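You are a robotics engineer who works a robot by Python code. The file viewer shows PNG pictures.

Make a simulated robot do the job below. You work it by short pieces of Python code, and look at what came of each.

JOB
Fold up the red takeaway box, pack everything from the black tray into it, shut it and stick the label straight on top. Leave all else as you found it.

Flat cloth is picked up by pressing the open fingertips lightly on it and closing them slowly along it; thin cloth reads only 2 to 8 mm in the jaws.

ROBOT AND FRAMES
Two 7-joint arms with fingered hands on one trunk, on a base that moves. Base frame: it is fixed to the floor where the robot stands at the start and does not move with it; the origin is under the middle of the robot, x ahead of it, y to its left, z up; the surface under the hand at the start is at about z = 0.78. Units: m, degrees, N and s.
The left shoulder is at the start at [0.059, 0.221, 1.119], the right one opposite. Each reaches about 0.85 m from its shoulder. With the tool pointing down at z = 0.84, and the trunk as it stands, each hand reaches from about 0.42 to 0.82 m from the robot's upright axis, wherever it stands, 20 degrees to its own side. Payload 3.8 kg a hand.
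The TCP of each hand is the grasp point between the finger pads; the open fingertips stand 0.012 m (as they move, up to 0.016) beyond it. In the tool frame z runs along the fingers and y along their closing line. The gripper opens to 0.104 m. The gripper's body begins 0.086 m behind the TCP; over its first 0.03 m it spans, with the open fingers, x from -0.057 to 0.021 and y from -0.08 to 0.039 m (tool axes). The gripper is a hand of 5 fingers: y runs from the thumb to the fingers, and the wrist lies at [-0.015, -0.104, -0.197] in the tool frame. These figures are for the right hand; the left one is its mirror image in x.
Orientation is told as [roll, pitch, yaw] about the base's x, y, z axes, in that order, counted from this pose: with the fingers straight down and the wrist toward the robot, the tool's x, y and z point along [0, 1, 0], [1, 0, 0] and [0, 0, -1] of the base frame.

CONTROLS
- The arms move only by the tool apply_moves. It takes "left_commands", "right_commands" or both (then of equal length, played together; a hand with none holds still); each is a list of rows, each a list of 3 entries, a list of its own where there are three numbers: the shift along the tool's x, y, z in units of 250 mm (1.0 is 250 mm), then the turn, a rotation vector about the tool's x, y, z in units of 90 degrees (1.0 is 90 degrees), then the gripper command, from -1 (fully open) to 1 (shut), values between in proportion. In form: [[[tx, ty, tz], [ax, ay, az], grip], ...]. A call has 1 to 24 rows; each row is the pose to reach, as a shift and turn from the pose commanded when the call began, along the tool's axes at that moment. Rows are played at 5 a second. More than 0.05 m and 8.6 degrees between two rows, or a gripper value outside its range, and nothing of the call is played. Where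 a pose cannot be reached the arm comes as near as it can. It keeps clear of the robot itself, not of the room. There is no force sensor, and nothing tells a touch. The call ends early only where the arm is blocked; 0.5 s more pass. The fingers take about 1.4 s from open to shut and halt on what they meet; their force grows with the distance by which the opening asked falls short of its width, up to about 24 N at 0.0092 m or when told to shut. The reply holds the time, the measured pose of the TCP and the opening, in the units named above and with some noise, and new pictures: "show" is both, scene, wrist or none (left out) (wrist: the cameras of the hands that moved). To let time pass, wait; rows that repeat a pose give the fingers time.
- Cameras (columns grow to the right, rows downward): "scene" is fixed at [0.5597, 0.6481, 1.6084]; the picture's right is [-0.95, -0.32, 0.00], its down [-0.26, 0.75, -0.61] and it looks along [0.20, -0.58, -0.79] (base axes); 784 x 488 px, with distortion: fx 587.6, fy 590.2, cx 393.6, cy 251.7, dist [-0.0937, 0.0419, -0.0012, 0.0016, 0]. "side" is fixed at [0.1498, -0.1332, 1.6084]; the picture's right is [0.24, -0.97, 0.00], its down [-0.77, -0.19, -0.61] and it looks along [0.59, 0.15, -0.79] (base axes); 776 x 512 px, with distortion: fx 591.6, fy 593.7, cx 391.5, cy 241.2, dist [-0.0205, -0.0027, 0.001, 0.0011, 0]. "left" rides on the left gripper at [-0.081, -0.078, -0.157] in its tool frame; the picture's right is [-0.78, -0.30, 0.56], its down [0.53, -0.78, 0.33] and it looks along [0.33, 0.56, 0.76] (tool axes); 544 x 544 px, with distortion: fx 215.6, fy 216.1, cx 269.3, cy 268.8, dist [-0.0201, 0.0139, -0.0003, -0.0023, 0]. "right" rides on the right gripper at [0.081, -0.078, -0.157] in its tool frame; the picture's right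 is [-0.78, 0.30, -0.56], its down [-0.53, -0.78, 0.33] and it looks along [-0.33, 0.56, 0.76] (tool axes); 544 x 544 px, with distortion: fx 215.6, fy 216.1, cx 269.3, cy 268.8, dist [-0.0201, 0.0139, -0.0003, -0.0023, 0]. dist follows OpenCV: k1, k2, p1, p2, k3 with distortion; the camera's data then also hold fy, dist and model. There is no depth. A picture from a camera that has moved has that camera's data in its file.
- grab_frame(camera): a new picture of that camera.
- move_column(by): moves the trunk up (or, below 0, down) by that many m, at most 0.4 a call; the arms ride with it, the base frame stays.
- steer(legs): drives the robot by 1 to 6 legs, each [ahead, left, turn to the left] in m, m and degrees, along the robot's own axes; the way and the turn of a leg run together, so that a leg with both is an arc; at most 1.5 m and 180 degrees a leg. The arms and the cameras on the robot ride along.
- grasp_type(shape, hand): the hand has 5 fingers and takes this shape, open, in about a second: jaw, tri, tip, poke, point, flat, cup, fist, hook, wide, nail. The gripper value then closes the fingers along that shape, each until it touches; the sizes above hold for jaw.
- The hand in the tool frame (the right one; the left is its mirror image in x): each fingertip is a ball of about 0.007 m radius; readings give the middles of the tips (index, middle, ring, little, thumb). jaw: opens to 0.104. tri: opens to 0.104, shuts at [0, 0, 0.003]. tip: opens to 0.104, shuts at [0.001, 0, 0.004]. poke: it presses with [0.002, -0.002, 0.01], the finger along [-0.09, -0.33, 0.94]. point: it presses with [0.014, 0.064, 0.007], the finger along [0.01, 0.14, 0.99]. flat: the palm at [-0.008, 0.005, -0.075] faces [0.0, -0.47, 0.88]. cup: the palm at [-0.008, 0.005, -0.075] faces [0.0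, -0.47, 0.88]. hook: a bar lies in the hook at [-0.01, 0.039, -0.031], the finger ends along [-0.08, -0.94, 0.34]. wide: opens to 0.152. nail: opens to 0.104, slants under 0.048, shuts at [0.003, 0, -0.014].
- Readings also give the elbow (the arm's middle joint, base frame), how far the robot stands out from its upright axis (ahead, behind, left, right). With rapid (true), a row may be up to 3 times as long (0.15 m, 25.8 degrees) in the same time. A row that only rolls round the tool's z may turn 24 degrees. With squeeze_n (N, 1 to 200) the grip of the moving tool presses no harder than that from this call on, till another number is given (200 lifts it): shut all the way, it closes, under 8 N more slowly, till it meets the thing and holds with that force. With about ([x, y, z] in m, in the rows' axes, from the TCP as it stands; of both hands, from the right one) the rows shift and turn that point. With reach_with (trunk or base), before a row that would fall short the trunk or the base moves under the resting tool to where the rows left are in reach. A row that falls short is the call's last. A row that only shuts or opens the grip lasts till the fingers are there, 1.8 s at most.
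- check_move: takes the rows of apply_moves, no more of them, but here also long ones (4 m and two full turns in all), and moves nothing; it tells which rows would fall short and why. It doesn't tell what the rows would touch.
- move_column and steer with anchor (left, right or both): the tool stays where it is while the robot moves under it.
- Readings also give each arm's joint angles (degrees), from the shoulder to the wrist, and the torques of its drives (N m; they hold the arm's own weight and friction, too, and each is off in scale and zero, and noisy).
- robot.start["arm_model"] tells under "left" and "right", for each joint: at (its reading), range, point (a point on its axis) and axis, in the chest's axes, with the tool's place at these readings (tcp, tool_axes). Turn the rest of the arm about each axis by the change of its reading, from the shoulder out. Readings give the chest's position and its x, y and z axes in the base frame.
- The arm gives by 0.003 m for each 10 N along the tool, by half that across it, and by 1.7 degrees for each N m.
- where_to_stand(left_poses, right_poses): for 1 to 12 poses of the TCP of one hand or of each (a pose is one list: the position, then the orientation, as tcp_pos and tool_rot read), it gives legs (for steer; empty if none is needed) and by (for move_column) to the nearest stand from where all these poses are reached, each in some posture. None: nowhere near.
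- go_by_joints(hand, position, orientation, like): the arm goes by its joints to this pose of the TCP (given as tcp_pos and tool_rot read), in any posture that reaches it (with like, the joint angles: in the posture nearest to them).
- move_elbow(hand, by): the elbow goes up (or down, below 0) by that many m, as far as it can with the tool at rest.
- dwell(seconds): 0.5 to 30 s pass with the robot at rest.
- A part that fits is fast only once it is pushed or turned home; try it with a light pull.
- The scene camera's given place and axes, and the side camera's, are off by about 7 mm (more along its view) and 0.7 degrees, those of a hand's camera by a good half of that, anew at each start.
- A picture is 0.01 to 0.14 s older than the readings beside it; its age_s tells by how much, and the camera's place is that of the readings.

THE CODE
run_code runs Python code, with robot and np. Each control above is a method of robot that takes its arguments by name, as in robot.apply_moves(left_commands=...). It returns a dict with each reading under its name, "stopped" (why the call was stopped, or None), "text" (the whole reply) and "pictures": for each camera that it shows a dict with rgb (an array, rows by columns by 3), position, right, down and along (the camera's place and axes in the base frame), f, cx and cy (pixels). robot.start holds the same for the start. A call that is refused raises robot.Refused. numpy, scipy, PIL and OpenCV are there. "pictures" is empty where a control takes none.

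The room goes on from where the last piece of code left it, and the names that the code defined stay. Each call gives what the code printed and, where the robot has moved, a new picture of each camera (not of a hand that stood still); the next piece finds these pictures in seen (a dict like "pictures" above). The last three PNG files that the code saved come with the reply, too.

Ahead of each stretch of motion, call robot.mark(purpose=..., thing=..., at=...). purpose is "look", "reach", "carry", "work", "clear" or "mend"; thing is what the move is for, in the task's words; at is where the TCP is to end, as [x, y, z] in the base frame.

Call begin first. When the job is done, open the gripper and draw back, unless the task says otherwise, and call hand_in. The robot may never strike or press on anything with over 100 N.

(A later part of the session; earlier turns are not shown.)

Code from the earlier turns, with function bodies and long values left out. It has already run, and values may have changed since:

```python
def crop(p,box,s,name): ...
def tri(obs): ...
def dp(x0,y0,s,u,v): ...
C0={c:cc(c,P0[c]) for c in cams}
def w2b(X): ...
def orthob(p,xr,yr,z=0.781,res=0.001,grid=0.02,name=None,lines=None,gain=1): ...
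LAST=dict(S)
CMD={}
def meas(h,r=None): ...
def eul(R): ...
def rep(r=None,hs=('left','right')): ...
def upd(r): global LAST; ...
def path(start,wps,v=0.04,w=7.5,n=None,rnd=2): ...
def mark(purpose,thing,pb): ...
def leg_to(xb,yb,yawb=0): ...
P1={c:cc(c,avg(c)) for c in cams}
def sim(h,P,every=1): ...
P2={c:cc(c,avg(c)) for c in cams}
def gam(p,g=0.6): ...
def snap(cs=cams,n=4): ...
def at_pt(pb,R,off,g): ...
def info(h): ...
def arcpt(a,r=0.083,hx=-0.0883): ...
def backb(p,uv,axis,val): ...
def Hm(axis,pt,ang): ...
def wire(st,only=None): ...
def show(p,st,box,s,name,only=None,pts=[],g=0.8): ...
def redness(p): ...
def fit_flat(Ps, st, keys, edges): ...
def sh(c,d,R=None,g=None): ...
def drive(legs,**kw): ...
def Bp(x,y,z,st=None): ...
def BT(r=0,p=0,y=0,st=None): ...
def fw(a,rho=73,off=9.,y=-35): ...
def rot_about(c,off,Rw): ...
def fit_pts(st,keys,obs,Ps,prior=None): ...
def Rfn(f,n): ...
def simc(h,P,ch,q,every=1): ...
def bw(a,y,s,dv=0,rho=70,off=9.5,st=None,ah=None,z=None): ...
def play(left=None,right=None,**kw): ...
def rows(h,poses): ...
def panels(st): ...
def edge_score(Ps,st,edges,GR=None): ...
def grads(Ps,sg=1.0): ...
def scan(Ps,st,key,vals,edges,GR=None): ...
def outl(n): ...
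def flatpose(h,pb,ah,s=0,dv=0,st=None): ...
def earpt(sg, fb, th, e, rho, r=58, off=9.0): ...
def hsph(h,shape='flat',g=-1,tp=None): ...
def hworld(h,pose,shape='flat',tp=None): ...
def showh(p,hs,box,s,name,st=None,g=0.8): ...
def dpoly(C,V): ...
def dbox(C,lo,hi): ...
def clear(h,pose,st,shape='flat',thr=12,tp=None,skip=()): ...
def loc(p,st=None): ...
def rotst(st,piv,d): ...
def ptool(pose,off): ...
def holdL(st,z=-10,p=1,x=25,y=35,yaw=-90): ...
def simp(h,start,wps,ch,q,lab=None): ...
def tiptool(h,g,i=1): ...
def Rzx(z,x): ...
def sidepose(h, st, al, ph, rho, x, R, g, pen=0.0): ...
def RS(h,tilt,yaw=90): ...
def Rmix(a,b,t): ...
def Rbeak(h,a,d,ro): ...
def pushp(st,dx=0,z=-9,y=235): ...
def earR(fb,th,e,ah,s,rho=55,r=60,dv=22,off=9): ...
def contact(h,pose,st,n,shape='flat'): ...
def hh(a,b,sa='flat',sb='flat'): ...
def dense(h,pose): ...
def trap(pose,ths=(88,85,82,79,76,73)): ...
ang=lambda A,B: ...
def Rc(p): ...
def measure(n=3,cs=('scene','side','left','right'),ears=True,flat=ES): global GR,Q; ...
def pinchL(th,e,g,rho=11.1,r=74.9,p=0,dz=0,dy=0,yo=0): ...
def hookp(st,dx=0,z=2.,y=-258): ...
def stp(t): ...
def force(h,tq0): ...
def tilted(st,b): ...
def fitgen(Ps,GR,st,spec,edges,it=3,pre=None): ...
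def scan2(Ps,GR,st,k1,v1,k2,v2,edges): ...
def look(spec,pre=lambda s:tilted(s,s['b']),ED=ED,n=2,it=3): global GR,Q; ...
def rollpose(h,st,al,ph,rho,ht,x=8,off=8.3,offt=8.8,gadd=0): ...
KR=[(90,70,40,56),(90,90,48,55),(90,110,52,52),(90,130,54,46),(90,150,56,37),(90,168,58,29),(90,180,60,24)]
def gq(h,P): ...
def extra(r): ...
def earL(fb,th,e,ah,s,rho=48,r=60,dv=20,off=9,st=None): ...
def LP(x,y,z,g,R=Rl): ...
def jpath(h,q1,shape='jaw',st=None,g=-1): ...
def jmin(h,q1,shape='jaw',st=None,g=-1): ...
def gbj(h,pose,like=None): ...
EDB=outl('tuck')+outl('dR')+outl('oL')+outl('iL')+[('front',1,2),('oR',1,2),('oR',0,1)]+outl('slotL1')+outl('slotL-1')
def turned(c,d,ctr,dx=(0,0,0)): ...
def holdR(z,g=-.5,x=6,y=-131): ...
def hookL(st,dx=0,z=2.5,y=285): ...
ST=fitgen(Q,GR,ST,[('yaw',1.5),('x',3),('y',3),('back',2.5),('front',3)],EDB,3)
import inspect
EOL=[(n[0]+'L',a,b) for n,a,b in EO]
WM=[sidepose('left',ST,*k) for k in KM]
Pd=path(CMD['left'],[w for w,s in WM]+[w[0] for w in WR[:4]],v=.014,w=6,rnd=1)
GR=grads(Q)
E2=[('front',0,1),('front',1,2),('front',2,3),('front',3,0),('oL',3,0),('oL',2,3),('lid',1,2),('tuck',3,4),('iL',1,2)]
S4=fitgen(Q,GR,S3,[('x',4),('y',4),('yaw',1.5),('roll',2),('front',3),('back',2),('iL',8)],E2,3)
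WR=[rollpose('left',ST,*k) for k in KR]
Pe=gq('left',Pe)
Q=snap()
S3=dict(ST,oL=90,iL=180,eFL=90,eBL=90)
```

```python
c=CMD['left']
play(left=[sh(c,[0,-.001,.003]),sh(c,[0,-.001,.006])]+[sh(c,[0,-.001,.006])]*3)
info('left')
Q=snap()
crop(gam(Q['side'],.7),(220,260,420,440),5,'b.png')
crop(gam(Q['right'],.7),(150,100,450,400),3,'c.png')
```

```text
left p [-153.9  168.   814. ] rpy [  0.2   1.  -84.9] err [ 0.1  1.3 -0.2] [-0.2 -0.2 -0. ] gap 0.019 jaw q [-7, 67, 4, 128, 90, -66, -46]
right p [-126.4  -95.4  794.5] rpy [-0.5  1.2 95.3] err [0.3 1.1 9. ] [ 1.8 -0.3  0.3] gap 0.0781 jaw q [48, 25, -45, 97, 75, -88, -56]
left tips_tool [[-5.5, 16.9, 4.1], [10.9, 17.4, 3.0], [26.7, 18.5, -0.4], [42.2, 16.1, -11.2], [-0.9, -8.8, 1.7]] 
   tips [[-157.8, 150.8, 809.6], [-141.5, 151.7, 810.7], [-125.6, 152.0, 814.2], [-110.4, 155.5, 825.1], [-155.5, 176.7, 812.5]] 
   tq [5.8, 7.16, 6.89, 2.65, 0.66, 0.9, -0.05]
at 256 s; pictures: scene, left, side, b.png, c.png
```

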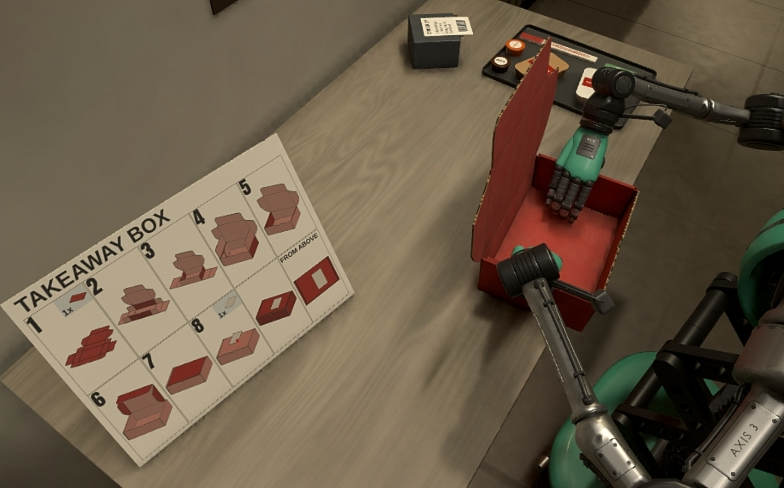

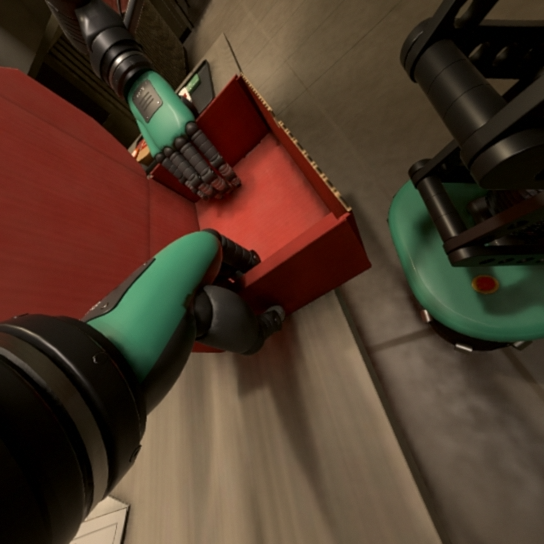

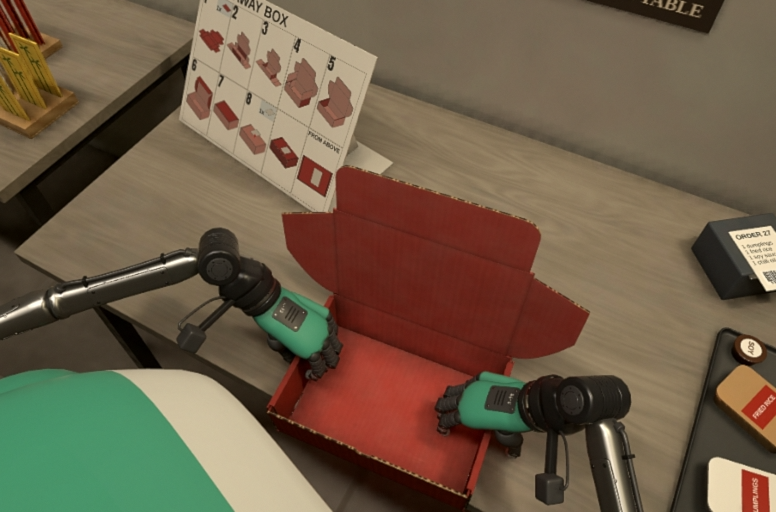

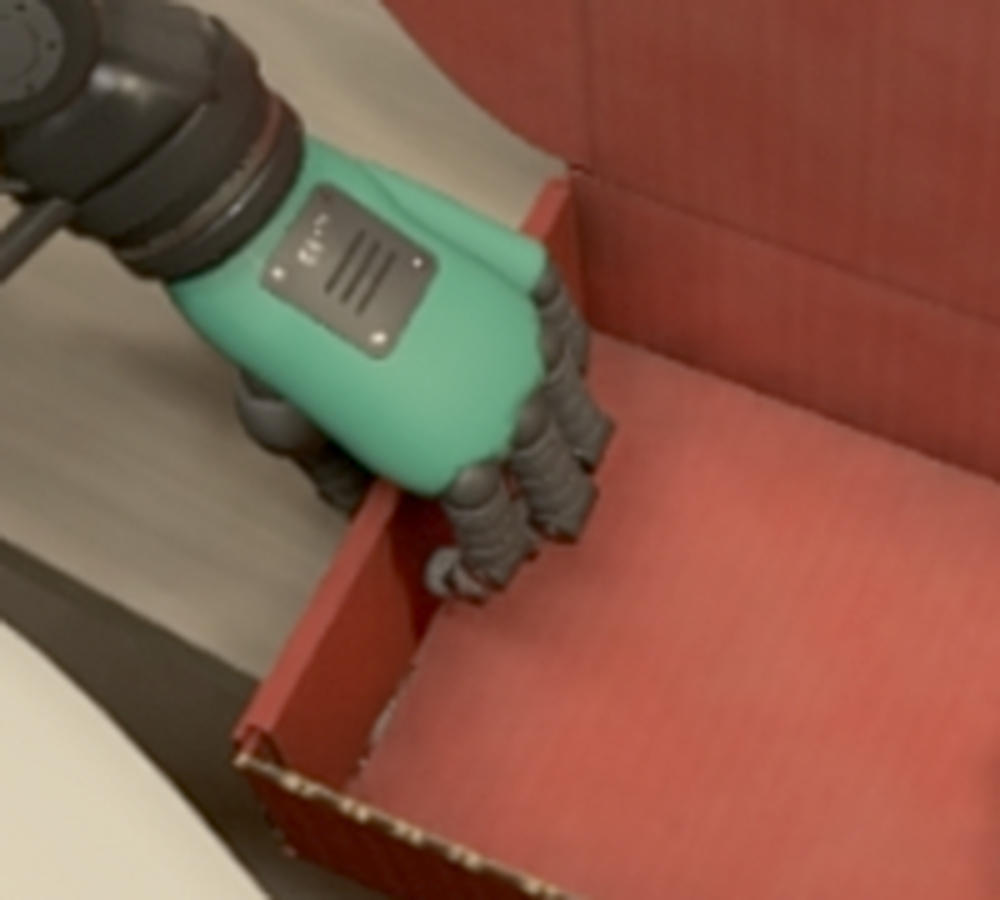

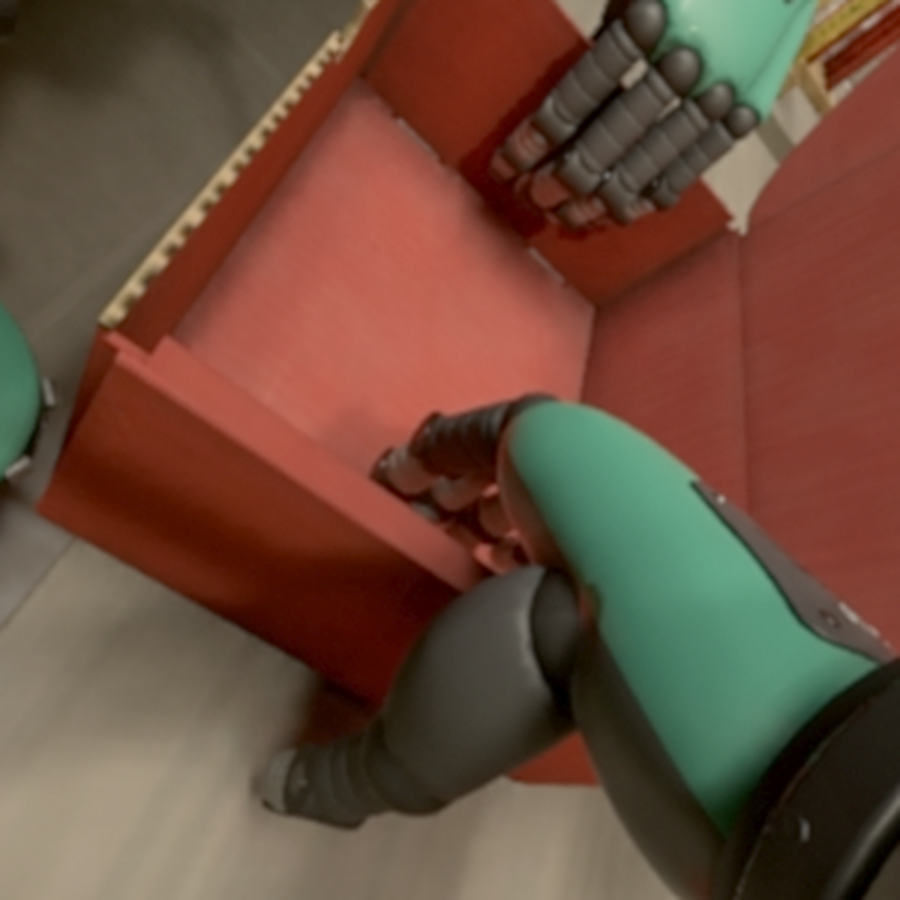

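```python
upd(robot.dwell(seconds=1.0)); rep(); info('left')
Q=snap()
crop(gam(Q['side'],.7),(250,330,350,430),9,'b.png')
crop(gam(Q['right'],.7),(240,100,380,220),7,'c.png')
```

```text
left p [-152.5  169.1  812.7] rpy [  0.1   1.2 -84.9] err [ 1.5  2.4 -1.5] [-0.  -0.1 -0. ] gap 0.0115 jaw q [-7, 67, 5, 127, 90, -67, -46]
right p [-127.1  -95.3  794.5] rpy [-0.3  1.3 95.2] err [-0.4  1.2  9. ] [ 1.7 -0.1  0.2] gap 0.0781 jaw q [48, 25, -45, 97, 75, -88, -56]
left tips_tool [[-6.4, 12.3, 2.8], [10.4, 13.4, 4.0], [27.5, 14.3, -1.8], [43.3, 12.4, -12.5], [-0.9, -6.2, 1.1]] 
   tips [[-157.8, 156.3, 809.6], [-140.9, 156.8, 808.4], [-123.8, 157.3, 814.2], [-108.3, 160.3, 825.0], [-153.9, 175.2, 811.7]] 
   tq [6.43, 6.99, 6.06, 3.65, 1.22, 1.26, 0.1]
at 257 s; pictures: scene, left, side, b.png, c.png
```

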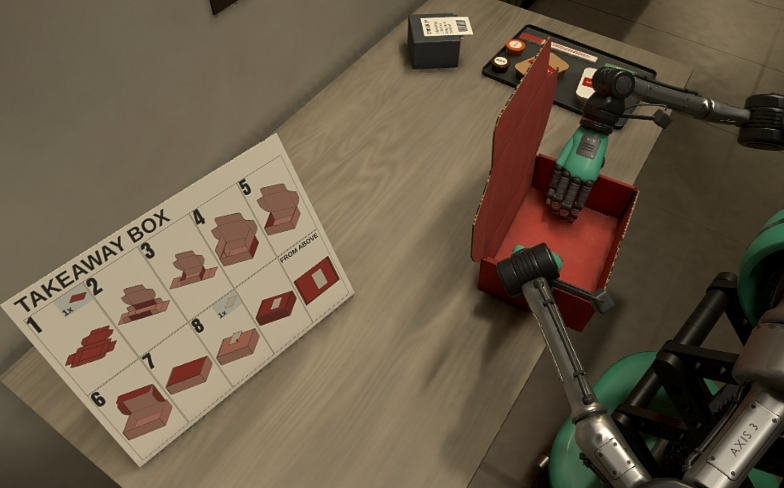

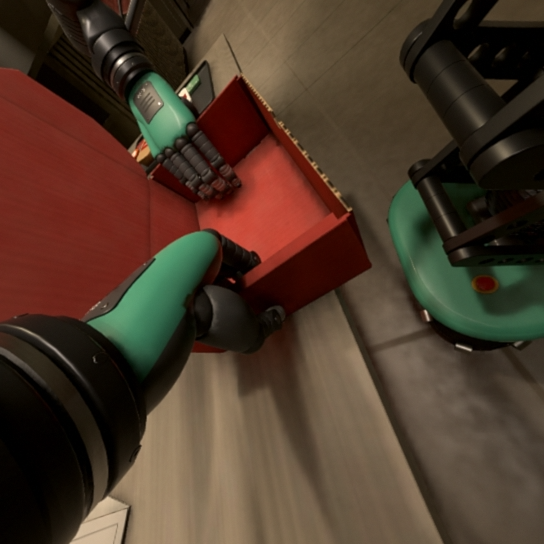

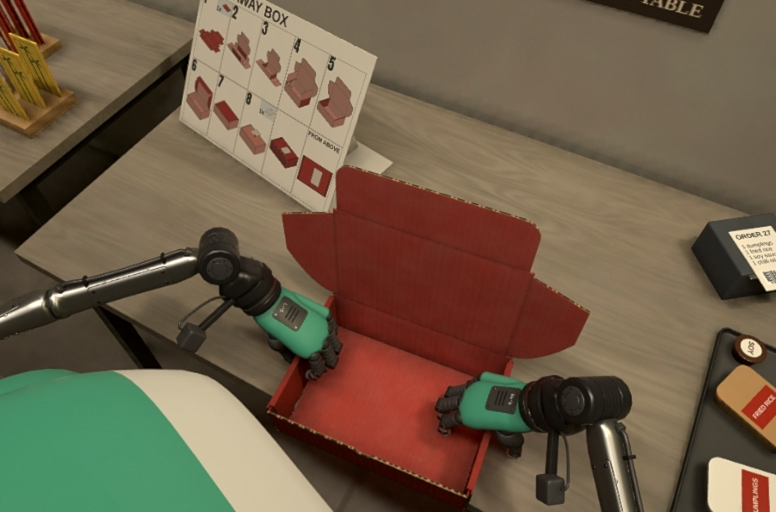

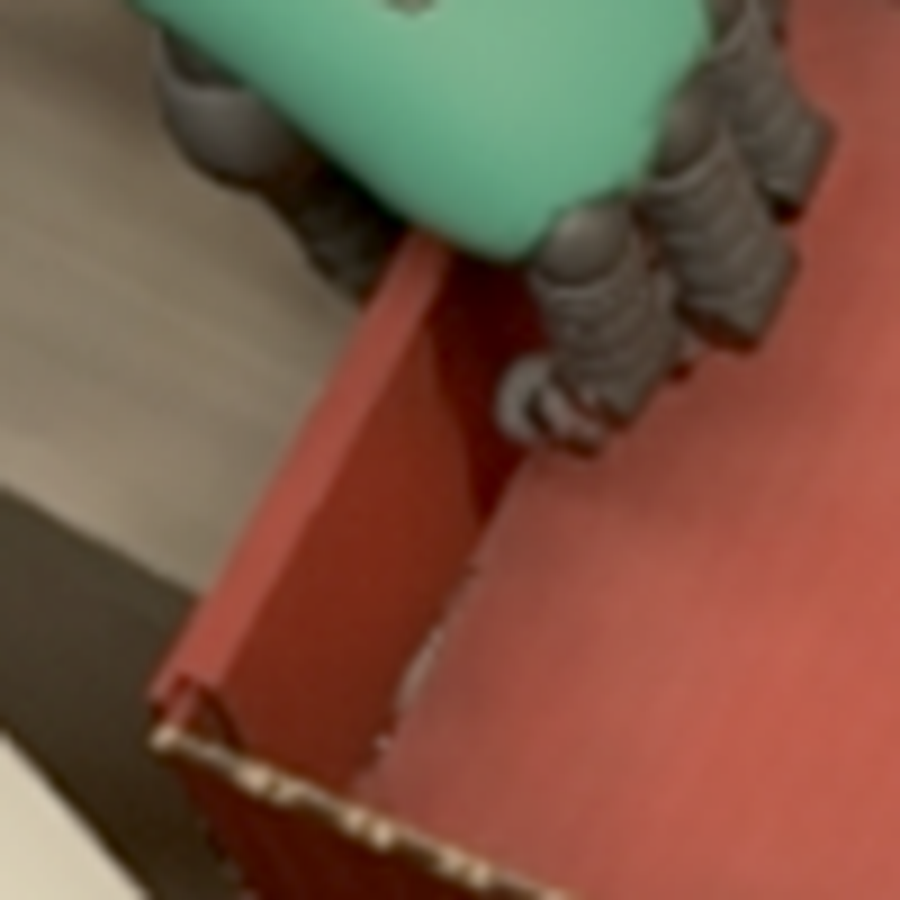

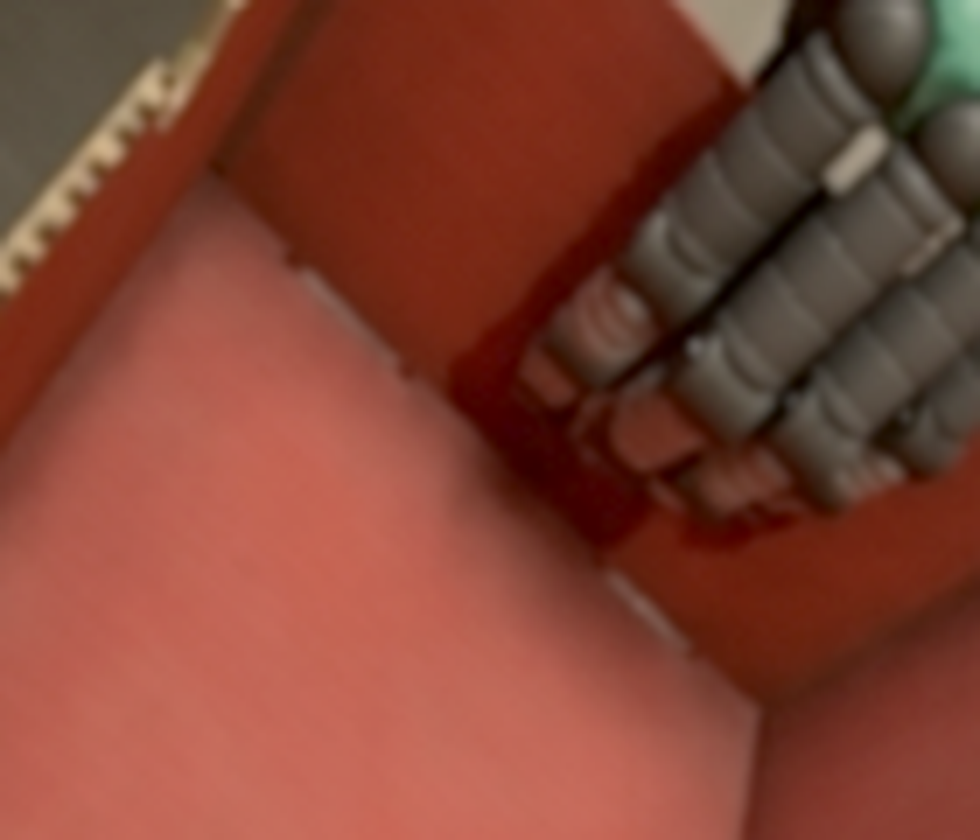

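```python
c=CMD['left']; tqL=np.array(LAST['left_joint torques'])
play(left=[sh(c,[0,.001,-.005]),sh(c,[0,.002,-.010]),sh(c,[0,.002,-.010])])
print(force('left',tqL)); print(LAST['text'][:600])
Q=snap()
crop(gam(Q['side'],.7),(250,330,350,430),9,'b.png')
crop(gam(Q['right'],.7),(240,100,380,220),7,'c.png')
```

```text
left p [-152.6  169.7  811.5] rpy [  0.6   1.  -85. ] err [1.3 1.  7.3] [-0.2 -0.6 -0.1] gap 0.0119 jaw q [-8, 67, 5, 127, 90, -66, -47]
right p [-126.8  -96.1  795.8] rpy [-0.4  1.4 95.1] err [-0.1  0.4 10.3] [ 1.6 -0.3  0.1] gap 0.0788 jaw q [48, 25, -45, 97, 75, -88, -56]
[  0.    2.9 -16.3]
time: 258.0
left_tcp_pos: [0.4984, 0.0804, 0.8115]
left_tool_rot: [0.6, 1.0, -99.5]
left_finger_gap: 0.0119
left_shape: jaw
left_fingertips: [[-0.0064, 0.0123, 0.0028], [0.0104, 0.0134, 0.004], [0.0275, 0.0143, -0.0018], [0.0421, 0.0121, -0.0131], [-0.0004, -0.0059, 0.0002]]
left_joint angles: [-8.0, 66.9, 5.4, 127.1, 89.6, -66.2, -46.9]
left_joint torques: [1.0, 6.87, 2.14, 0.18, -0.69, -0.25, -0.08]
left_elbow: [0.3338, 0.4388, 1.0086]
right_tcp_pos: [0.4569, -0.1834, 0.7958]
right_tool_rot: [-0.4, 1.4, 80.6]
right_finger_gap: 0.0788
right_shape: jaw
right_fingertips: [[0.0064, 0.0461, 0.003
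at 258 s; pictures: scene, side, b.png, c.png
```

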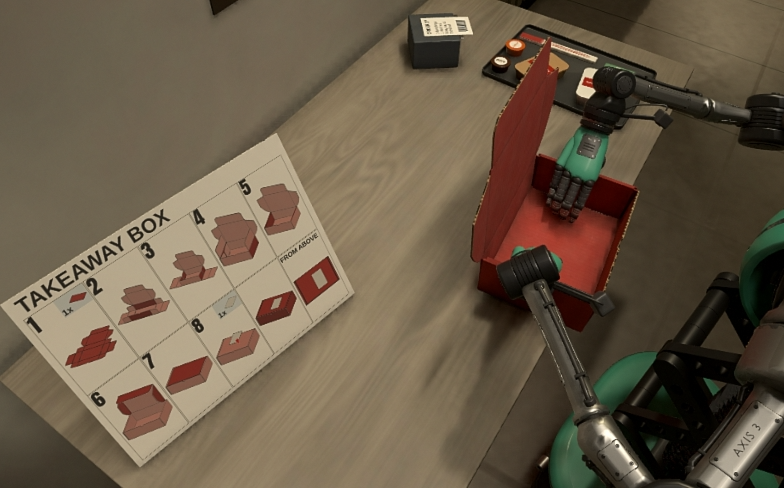

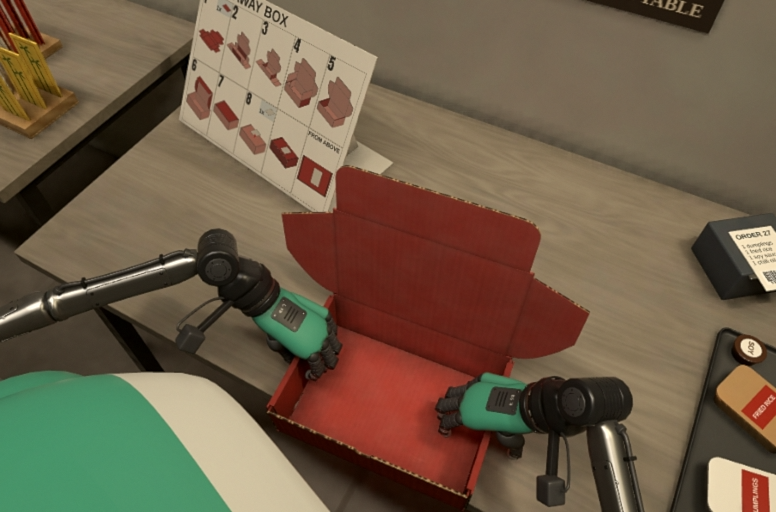

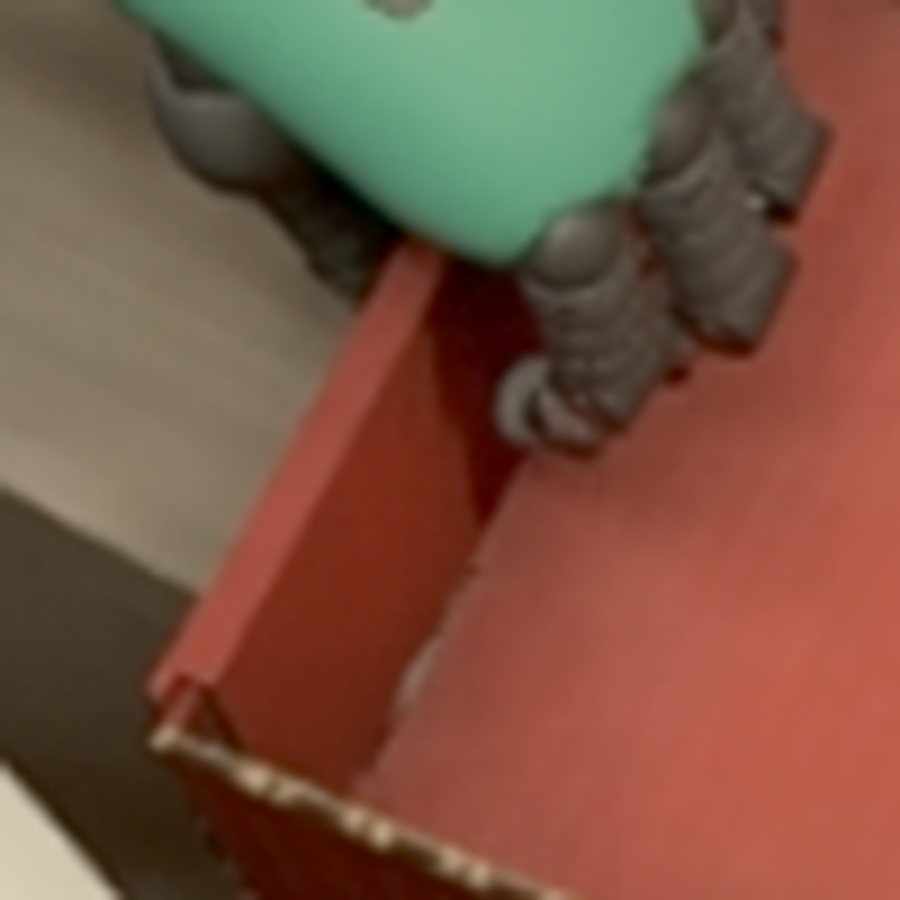

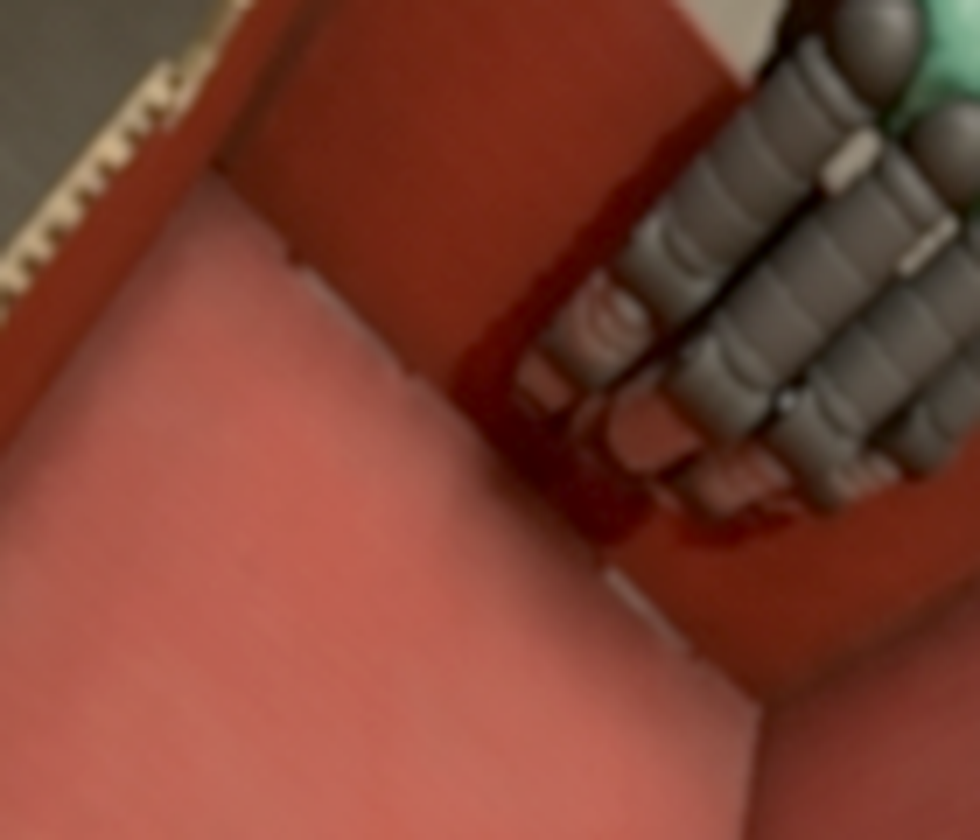

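```python
for n,S in (('C0',C0),('P1',P1),('P2',P2)): print(n,{c:np.round(w2b(S[c]['position']),3).tolist() for c in S})
crop(gam(P2['scene'],.8),(390,0,690,150),5,'a.png')
crop(gam(Q['side'],.8),(660,200,776,512),4,'b.png')
crop(gam(P1['right'],.8),(0,0,544,544),1.8,'c.png')
```

```text
C0 {'scene': [-0.236, 0.727, 1.614], 'side': [-0.426, -0.119, 1.598], 'left': [-0.184, 0.061, 1.15], 'right': [-0.21, -0.181, 1.121]}
P1 {'scene': [-0.236, 0.727, 1.614], 'side': [-0.426, -0.119, 1.598], 'left': [-0.06, -0.016, 1.152], 'right': [-0.146, -0.245, 1.121]}
P2 {'scene': [-0.236, 0.727, 1.614], 'side': [-0.426, -0.119, 1.598], 'left': [-0.111, 0.083, 0.965], 'right': [-0.146, -0.245, 1.121]}
at 258 s; pictures: a.png, b.png, c.png
```

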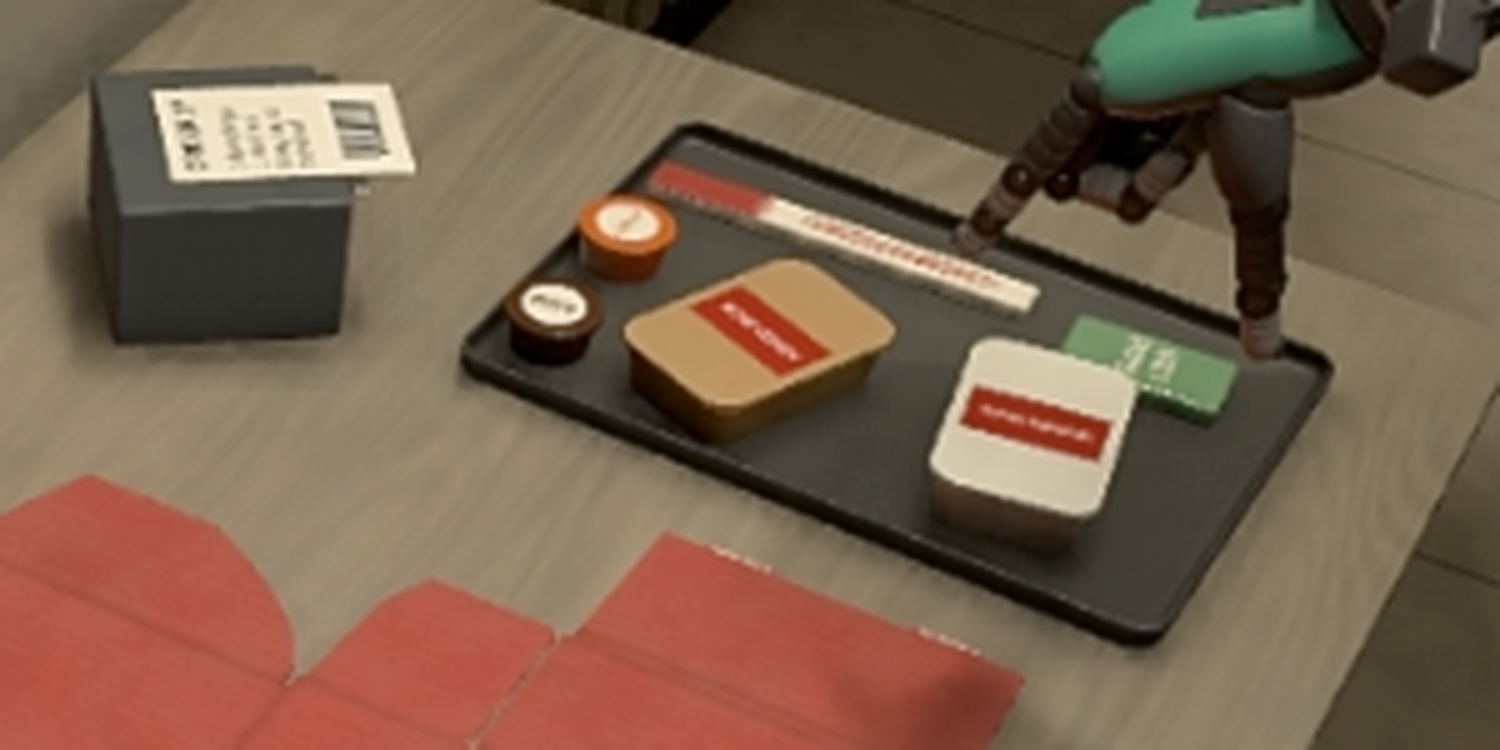

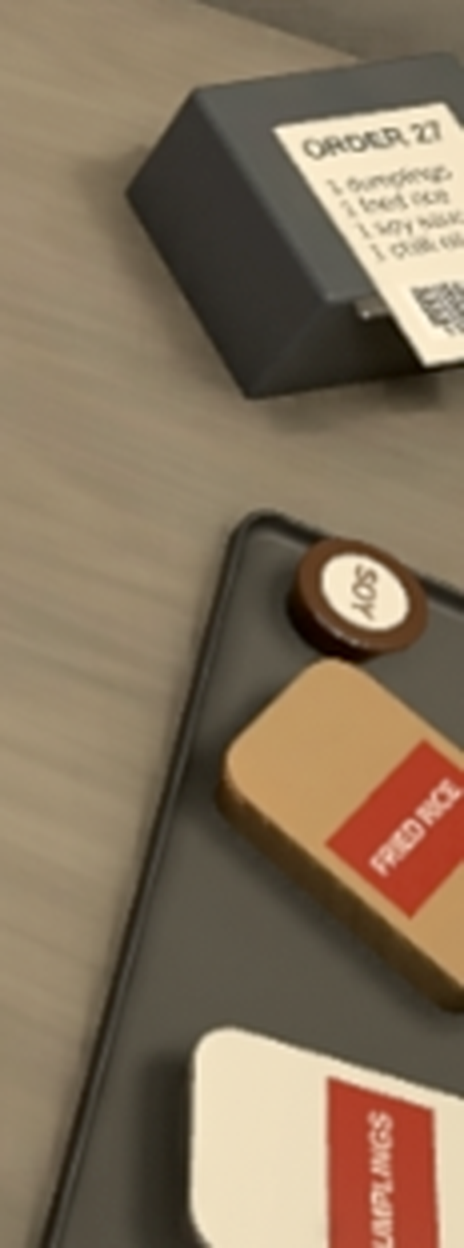

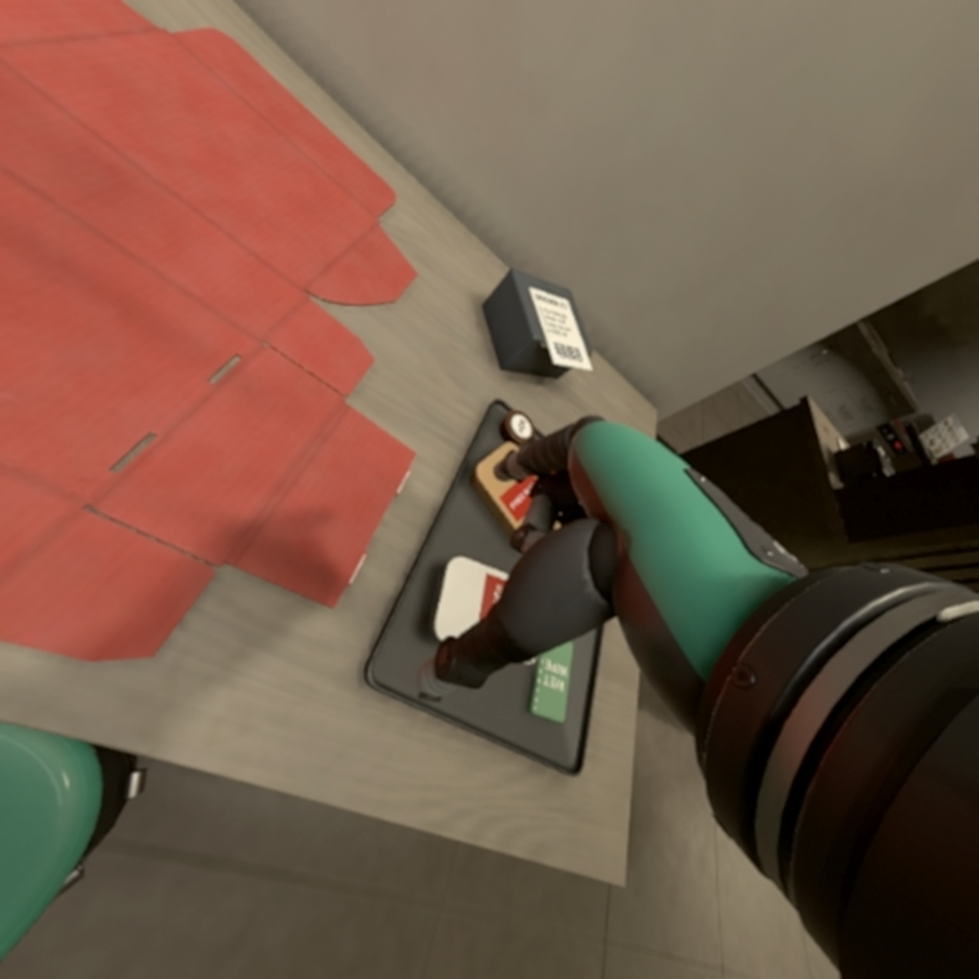

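```python
def tb(*obs):
    X,res=tri(obs); p=w2b(X)*1000; print(np.round(p,1),res); return p
sc=P2['scene']; sd=Q['side']; rr=P1['right']
a=lambda u,v: (sc,dp(390,0,5,u,v)); b=lambda u,v:(sd,dp(660,200,4,u,v)); c_=lambda u,v:(rr,dp(0,0,1.8,u,v))
print('soy top'); tb(a(553,304),b(365,592),c_(519,427))
print('rice band corners'); tb(a(692,311),b(425,739)); tb(a(789,378),b(410,918)); 
print('rice band'); tb(a(789,378),b(326,843));tb(a(692,311),b(326,843))
print('dump band'); tb(a(960,423),b(329,1077)); tb(a(975,385),b(433,1109))
print('label'); tb(a(171,182),b(274,127),c_(529,287)); tb(a(416,173),b(424,367),c_(552,365)); tb(a(152,90),b(445,102),c_(568,299)); tb(a(388,83),c_(592,371))
print('disp'); tb(a(122,212),b(197,90),c_(513,270)); tb(a(352,203),b(327,305),c_(534,347)); tb(a(338,333),b(249,398),c_(502,370)); tb(a(116,343),b(126,194),c_(483,306))
crop(gam(C0['right'],.8),(0,0,544,544),1.8,'c.png')
orthob(sc,(-0.16,0.26),(-0.64,-0.33),z=0.832,res=0.0004,name='a.png')
orthob(sc,(-0.16,0.26),(-0.64,-0.33),z=0.792,res=0.0004,name='b.png');
```

```text
soy top
[ 189.8 -402.7  802.3] [[0.0, 0.6], [-0.6, 0.6], [1.0, -0.5]]
rice band corners
[ 132.2 -427.6  809.9] [[-0.4, -0.6], [-0.7, 0.9]]
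[  82.5 -444.5  780.2] [[0.2, 0.3], [0.4, -0.5]]
rice band
[  72.6 -400.4  813.6] [[-0.5, -0.7], [-0.8, 1.1]]
[ 108.5 -412.7  803.7] [[5.9, 8.3], [8.7, -13.9]]
dump band
[  -6.  -415.3  810.9] [[-0.0, -0.0], [-0.0, 0.0]]
[  -0.8 -447.4  810.2] [[-0.1, -0.1], [-0.2, 0.3]]
label
[ 353.9 -323.   852.4] [[-0.1, -0.0], [-0.0, 0.5], [0.1, -0.2]]
[ 263.4 -393.5  849.7] [[-0.0, 0.8], [0.3, 0.5], [0.7, -0.7]]
[ 399.9 -382.5  854.2] [[-0.0, -0.0], [-0.2, 0.1], [0.1, 0.0]]
[ 311.  -454.8  850.7] [[0.0, 0.3], [0.3, -0.1]]
disp
[ 362.1 -293.5  849.6] [[-0.2, 0.0], [0.7, 0.6], [-0.2, -0.5]]
[ 279.5 -362.   843.6] [[-0.1, 1.3], [2.5, 2.3], [0.2, -2.4]]
[ 277.9 -357.5  780. ] [[-0.1, -0.1], [0.6, 0.5], [-0.3, -0.3]]
[ 361.9 -292.7  779.3] [[-0.0, 0.1], [0.8, 0.2], [-0.3, -0.3]]
at 258 s; pictures: c.png, a.png, b.png
```

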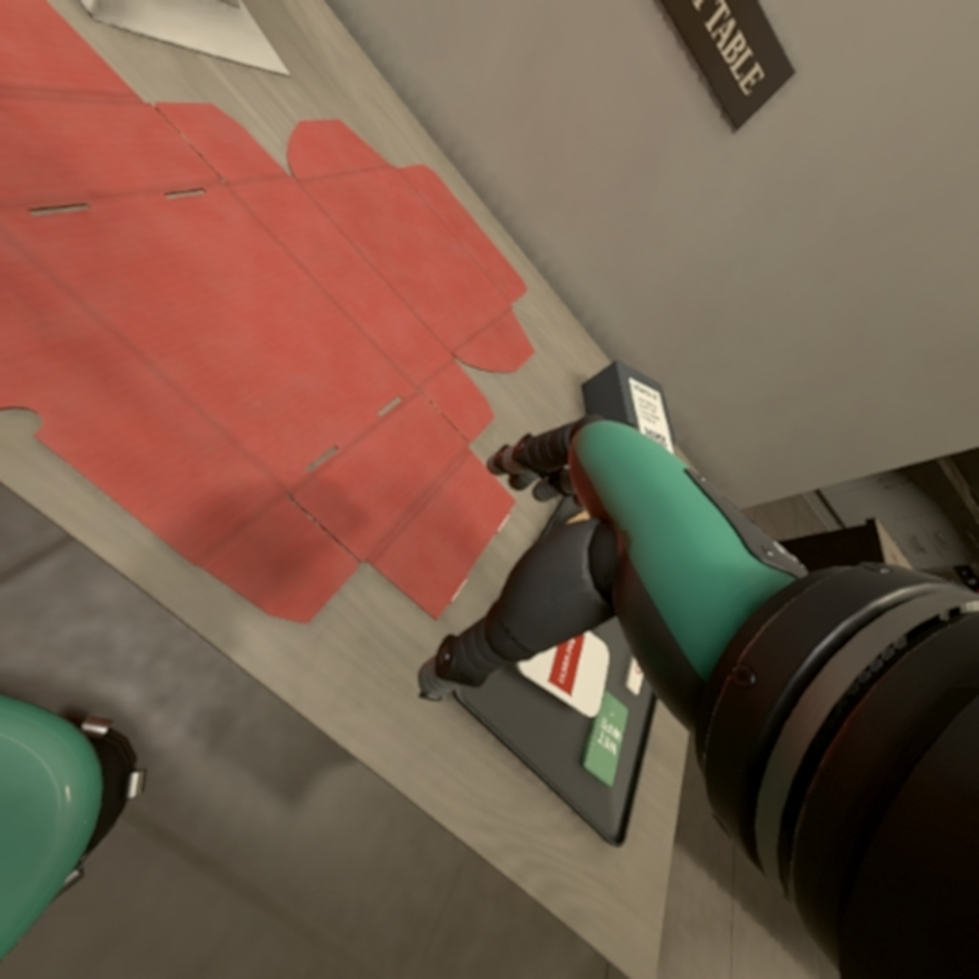

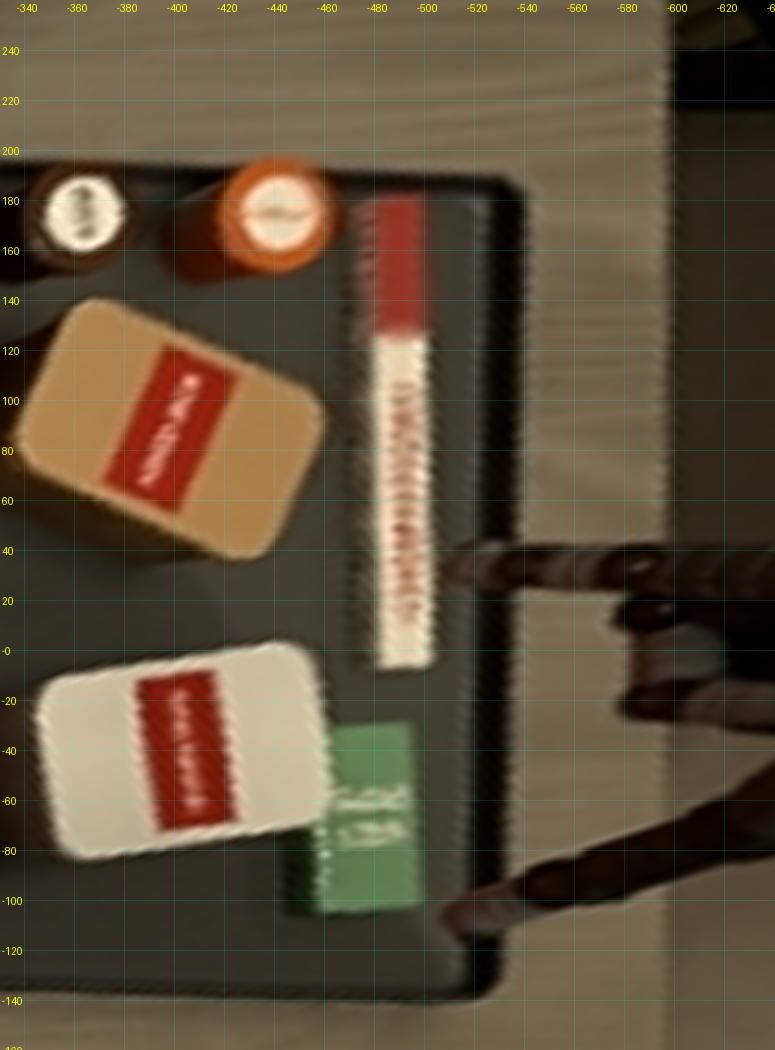

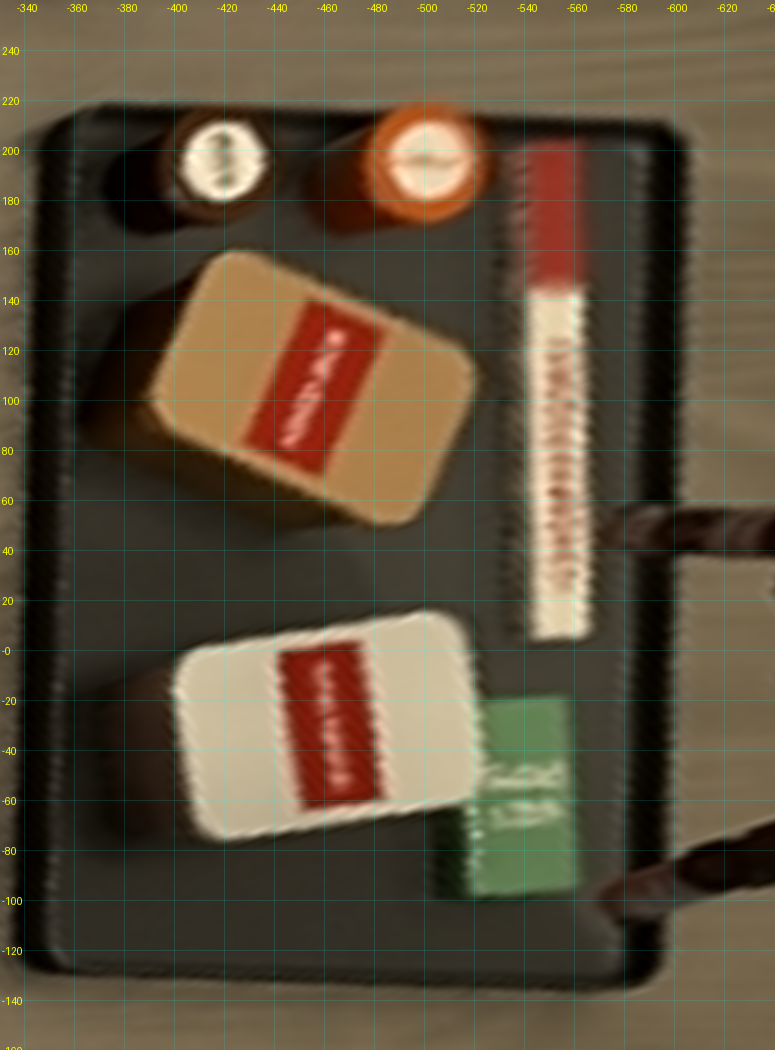

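```python
ST.update(oL=90,iL=180,eFL=90,eBL=90)
GR=grads(Q)
EB=[('front',0,1),('front',1,2),('front',2,3),('front',3,0),('oL',3,0),('oL',2,3),('oL',1,2),('oR',1,2),('oR',0,1),('oR',3,0),('iL',1,2),('iR',1,2)]
EL=[('tuck',i,i+1) for i in range(7)]+[('dR',i,i+1) for i in range(6)]+[('dL',i,i+1) for i in range(6)]
ST=fitgen(Q,GR,ST,[('x',3),('y',3),('yaw',1.2),('front',3),('back',2),('lid',2),('dL',6),('dR',4)],EB+EL,3)
show(Q['side'],ST,(220,140,640,512),2.4,'a.png')
show(Q['scene'],ST,(430,20,680,350),3,'b.png')
print(loc(meas('left')[0]),loc(meas('right')[0]),eul(CMD['left'][1]),eul(CMD['right'][1]),CMD['right'][2])
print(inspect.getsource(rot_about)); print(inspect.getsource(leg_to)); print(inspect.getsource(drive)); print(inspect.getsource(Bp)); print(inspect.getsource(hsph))
```

```text
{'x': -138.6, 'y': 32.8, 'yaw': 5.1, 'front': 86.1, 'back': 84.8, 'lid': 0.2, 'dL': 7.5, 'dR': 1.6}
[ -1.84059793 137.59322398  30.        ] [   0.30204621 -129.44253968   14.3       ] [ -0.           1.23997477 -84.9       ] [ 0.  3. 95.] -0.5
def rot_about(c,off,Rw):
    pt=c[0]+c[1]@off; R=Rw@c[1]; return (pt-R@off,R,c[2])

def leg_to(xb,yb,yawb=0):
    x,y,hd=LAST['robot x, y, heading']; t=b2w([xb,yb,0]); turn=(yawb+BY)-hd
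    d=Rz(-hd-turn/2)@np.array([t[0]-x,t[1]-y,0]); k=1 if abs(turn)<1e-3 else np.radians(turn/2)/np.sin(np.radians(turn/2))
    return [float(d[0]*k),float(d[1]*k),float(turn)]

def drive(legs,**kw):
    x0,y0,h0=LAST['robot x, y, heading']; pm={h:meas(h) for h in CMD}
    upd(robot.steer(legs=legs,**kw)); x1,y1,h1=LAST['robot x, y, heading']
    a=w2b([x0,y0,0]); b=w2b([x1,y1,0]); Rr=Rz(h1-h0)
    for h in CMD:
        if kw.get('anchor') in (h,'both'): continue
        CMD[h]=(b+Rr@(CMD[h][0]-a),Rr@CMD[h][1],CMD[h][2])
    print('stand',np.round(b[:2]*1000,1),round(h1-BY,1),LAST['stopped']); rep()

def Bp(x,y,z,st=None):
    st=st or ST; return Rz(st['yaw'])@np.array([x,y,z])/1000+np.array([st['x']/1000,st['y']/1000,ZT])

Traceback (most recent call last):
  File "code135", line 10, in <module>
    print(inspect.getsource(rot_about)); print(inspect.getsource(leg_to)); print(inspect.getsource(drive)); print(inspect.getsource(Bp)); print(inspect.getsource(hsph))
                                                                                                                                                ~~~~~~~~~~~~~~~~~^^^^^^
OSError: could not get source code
at 258 s; pictures: a.png, b.png
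```

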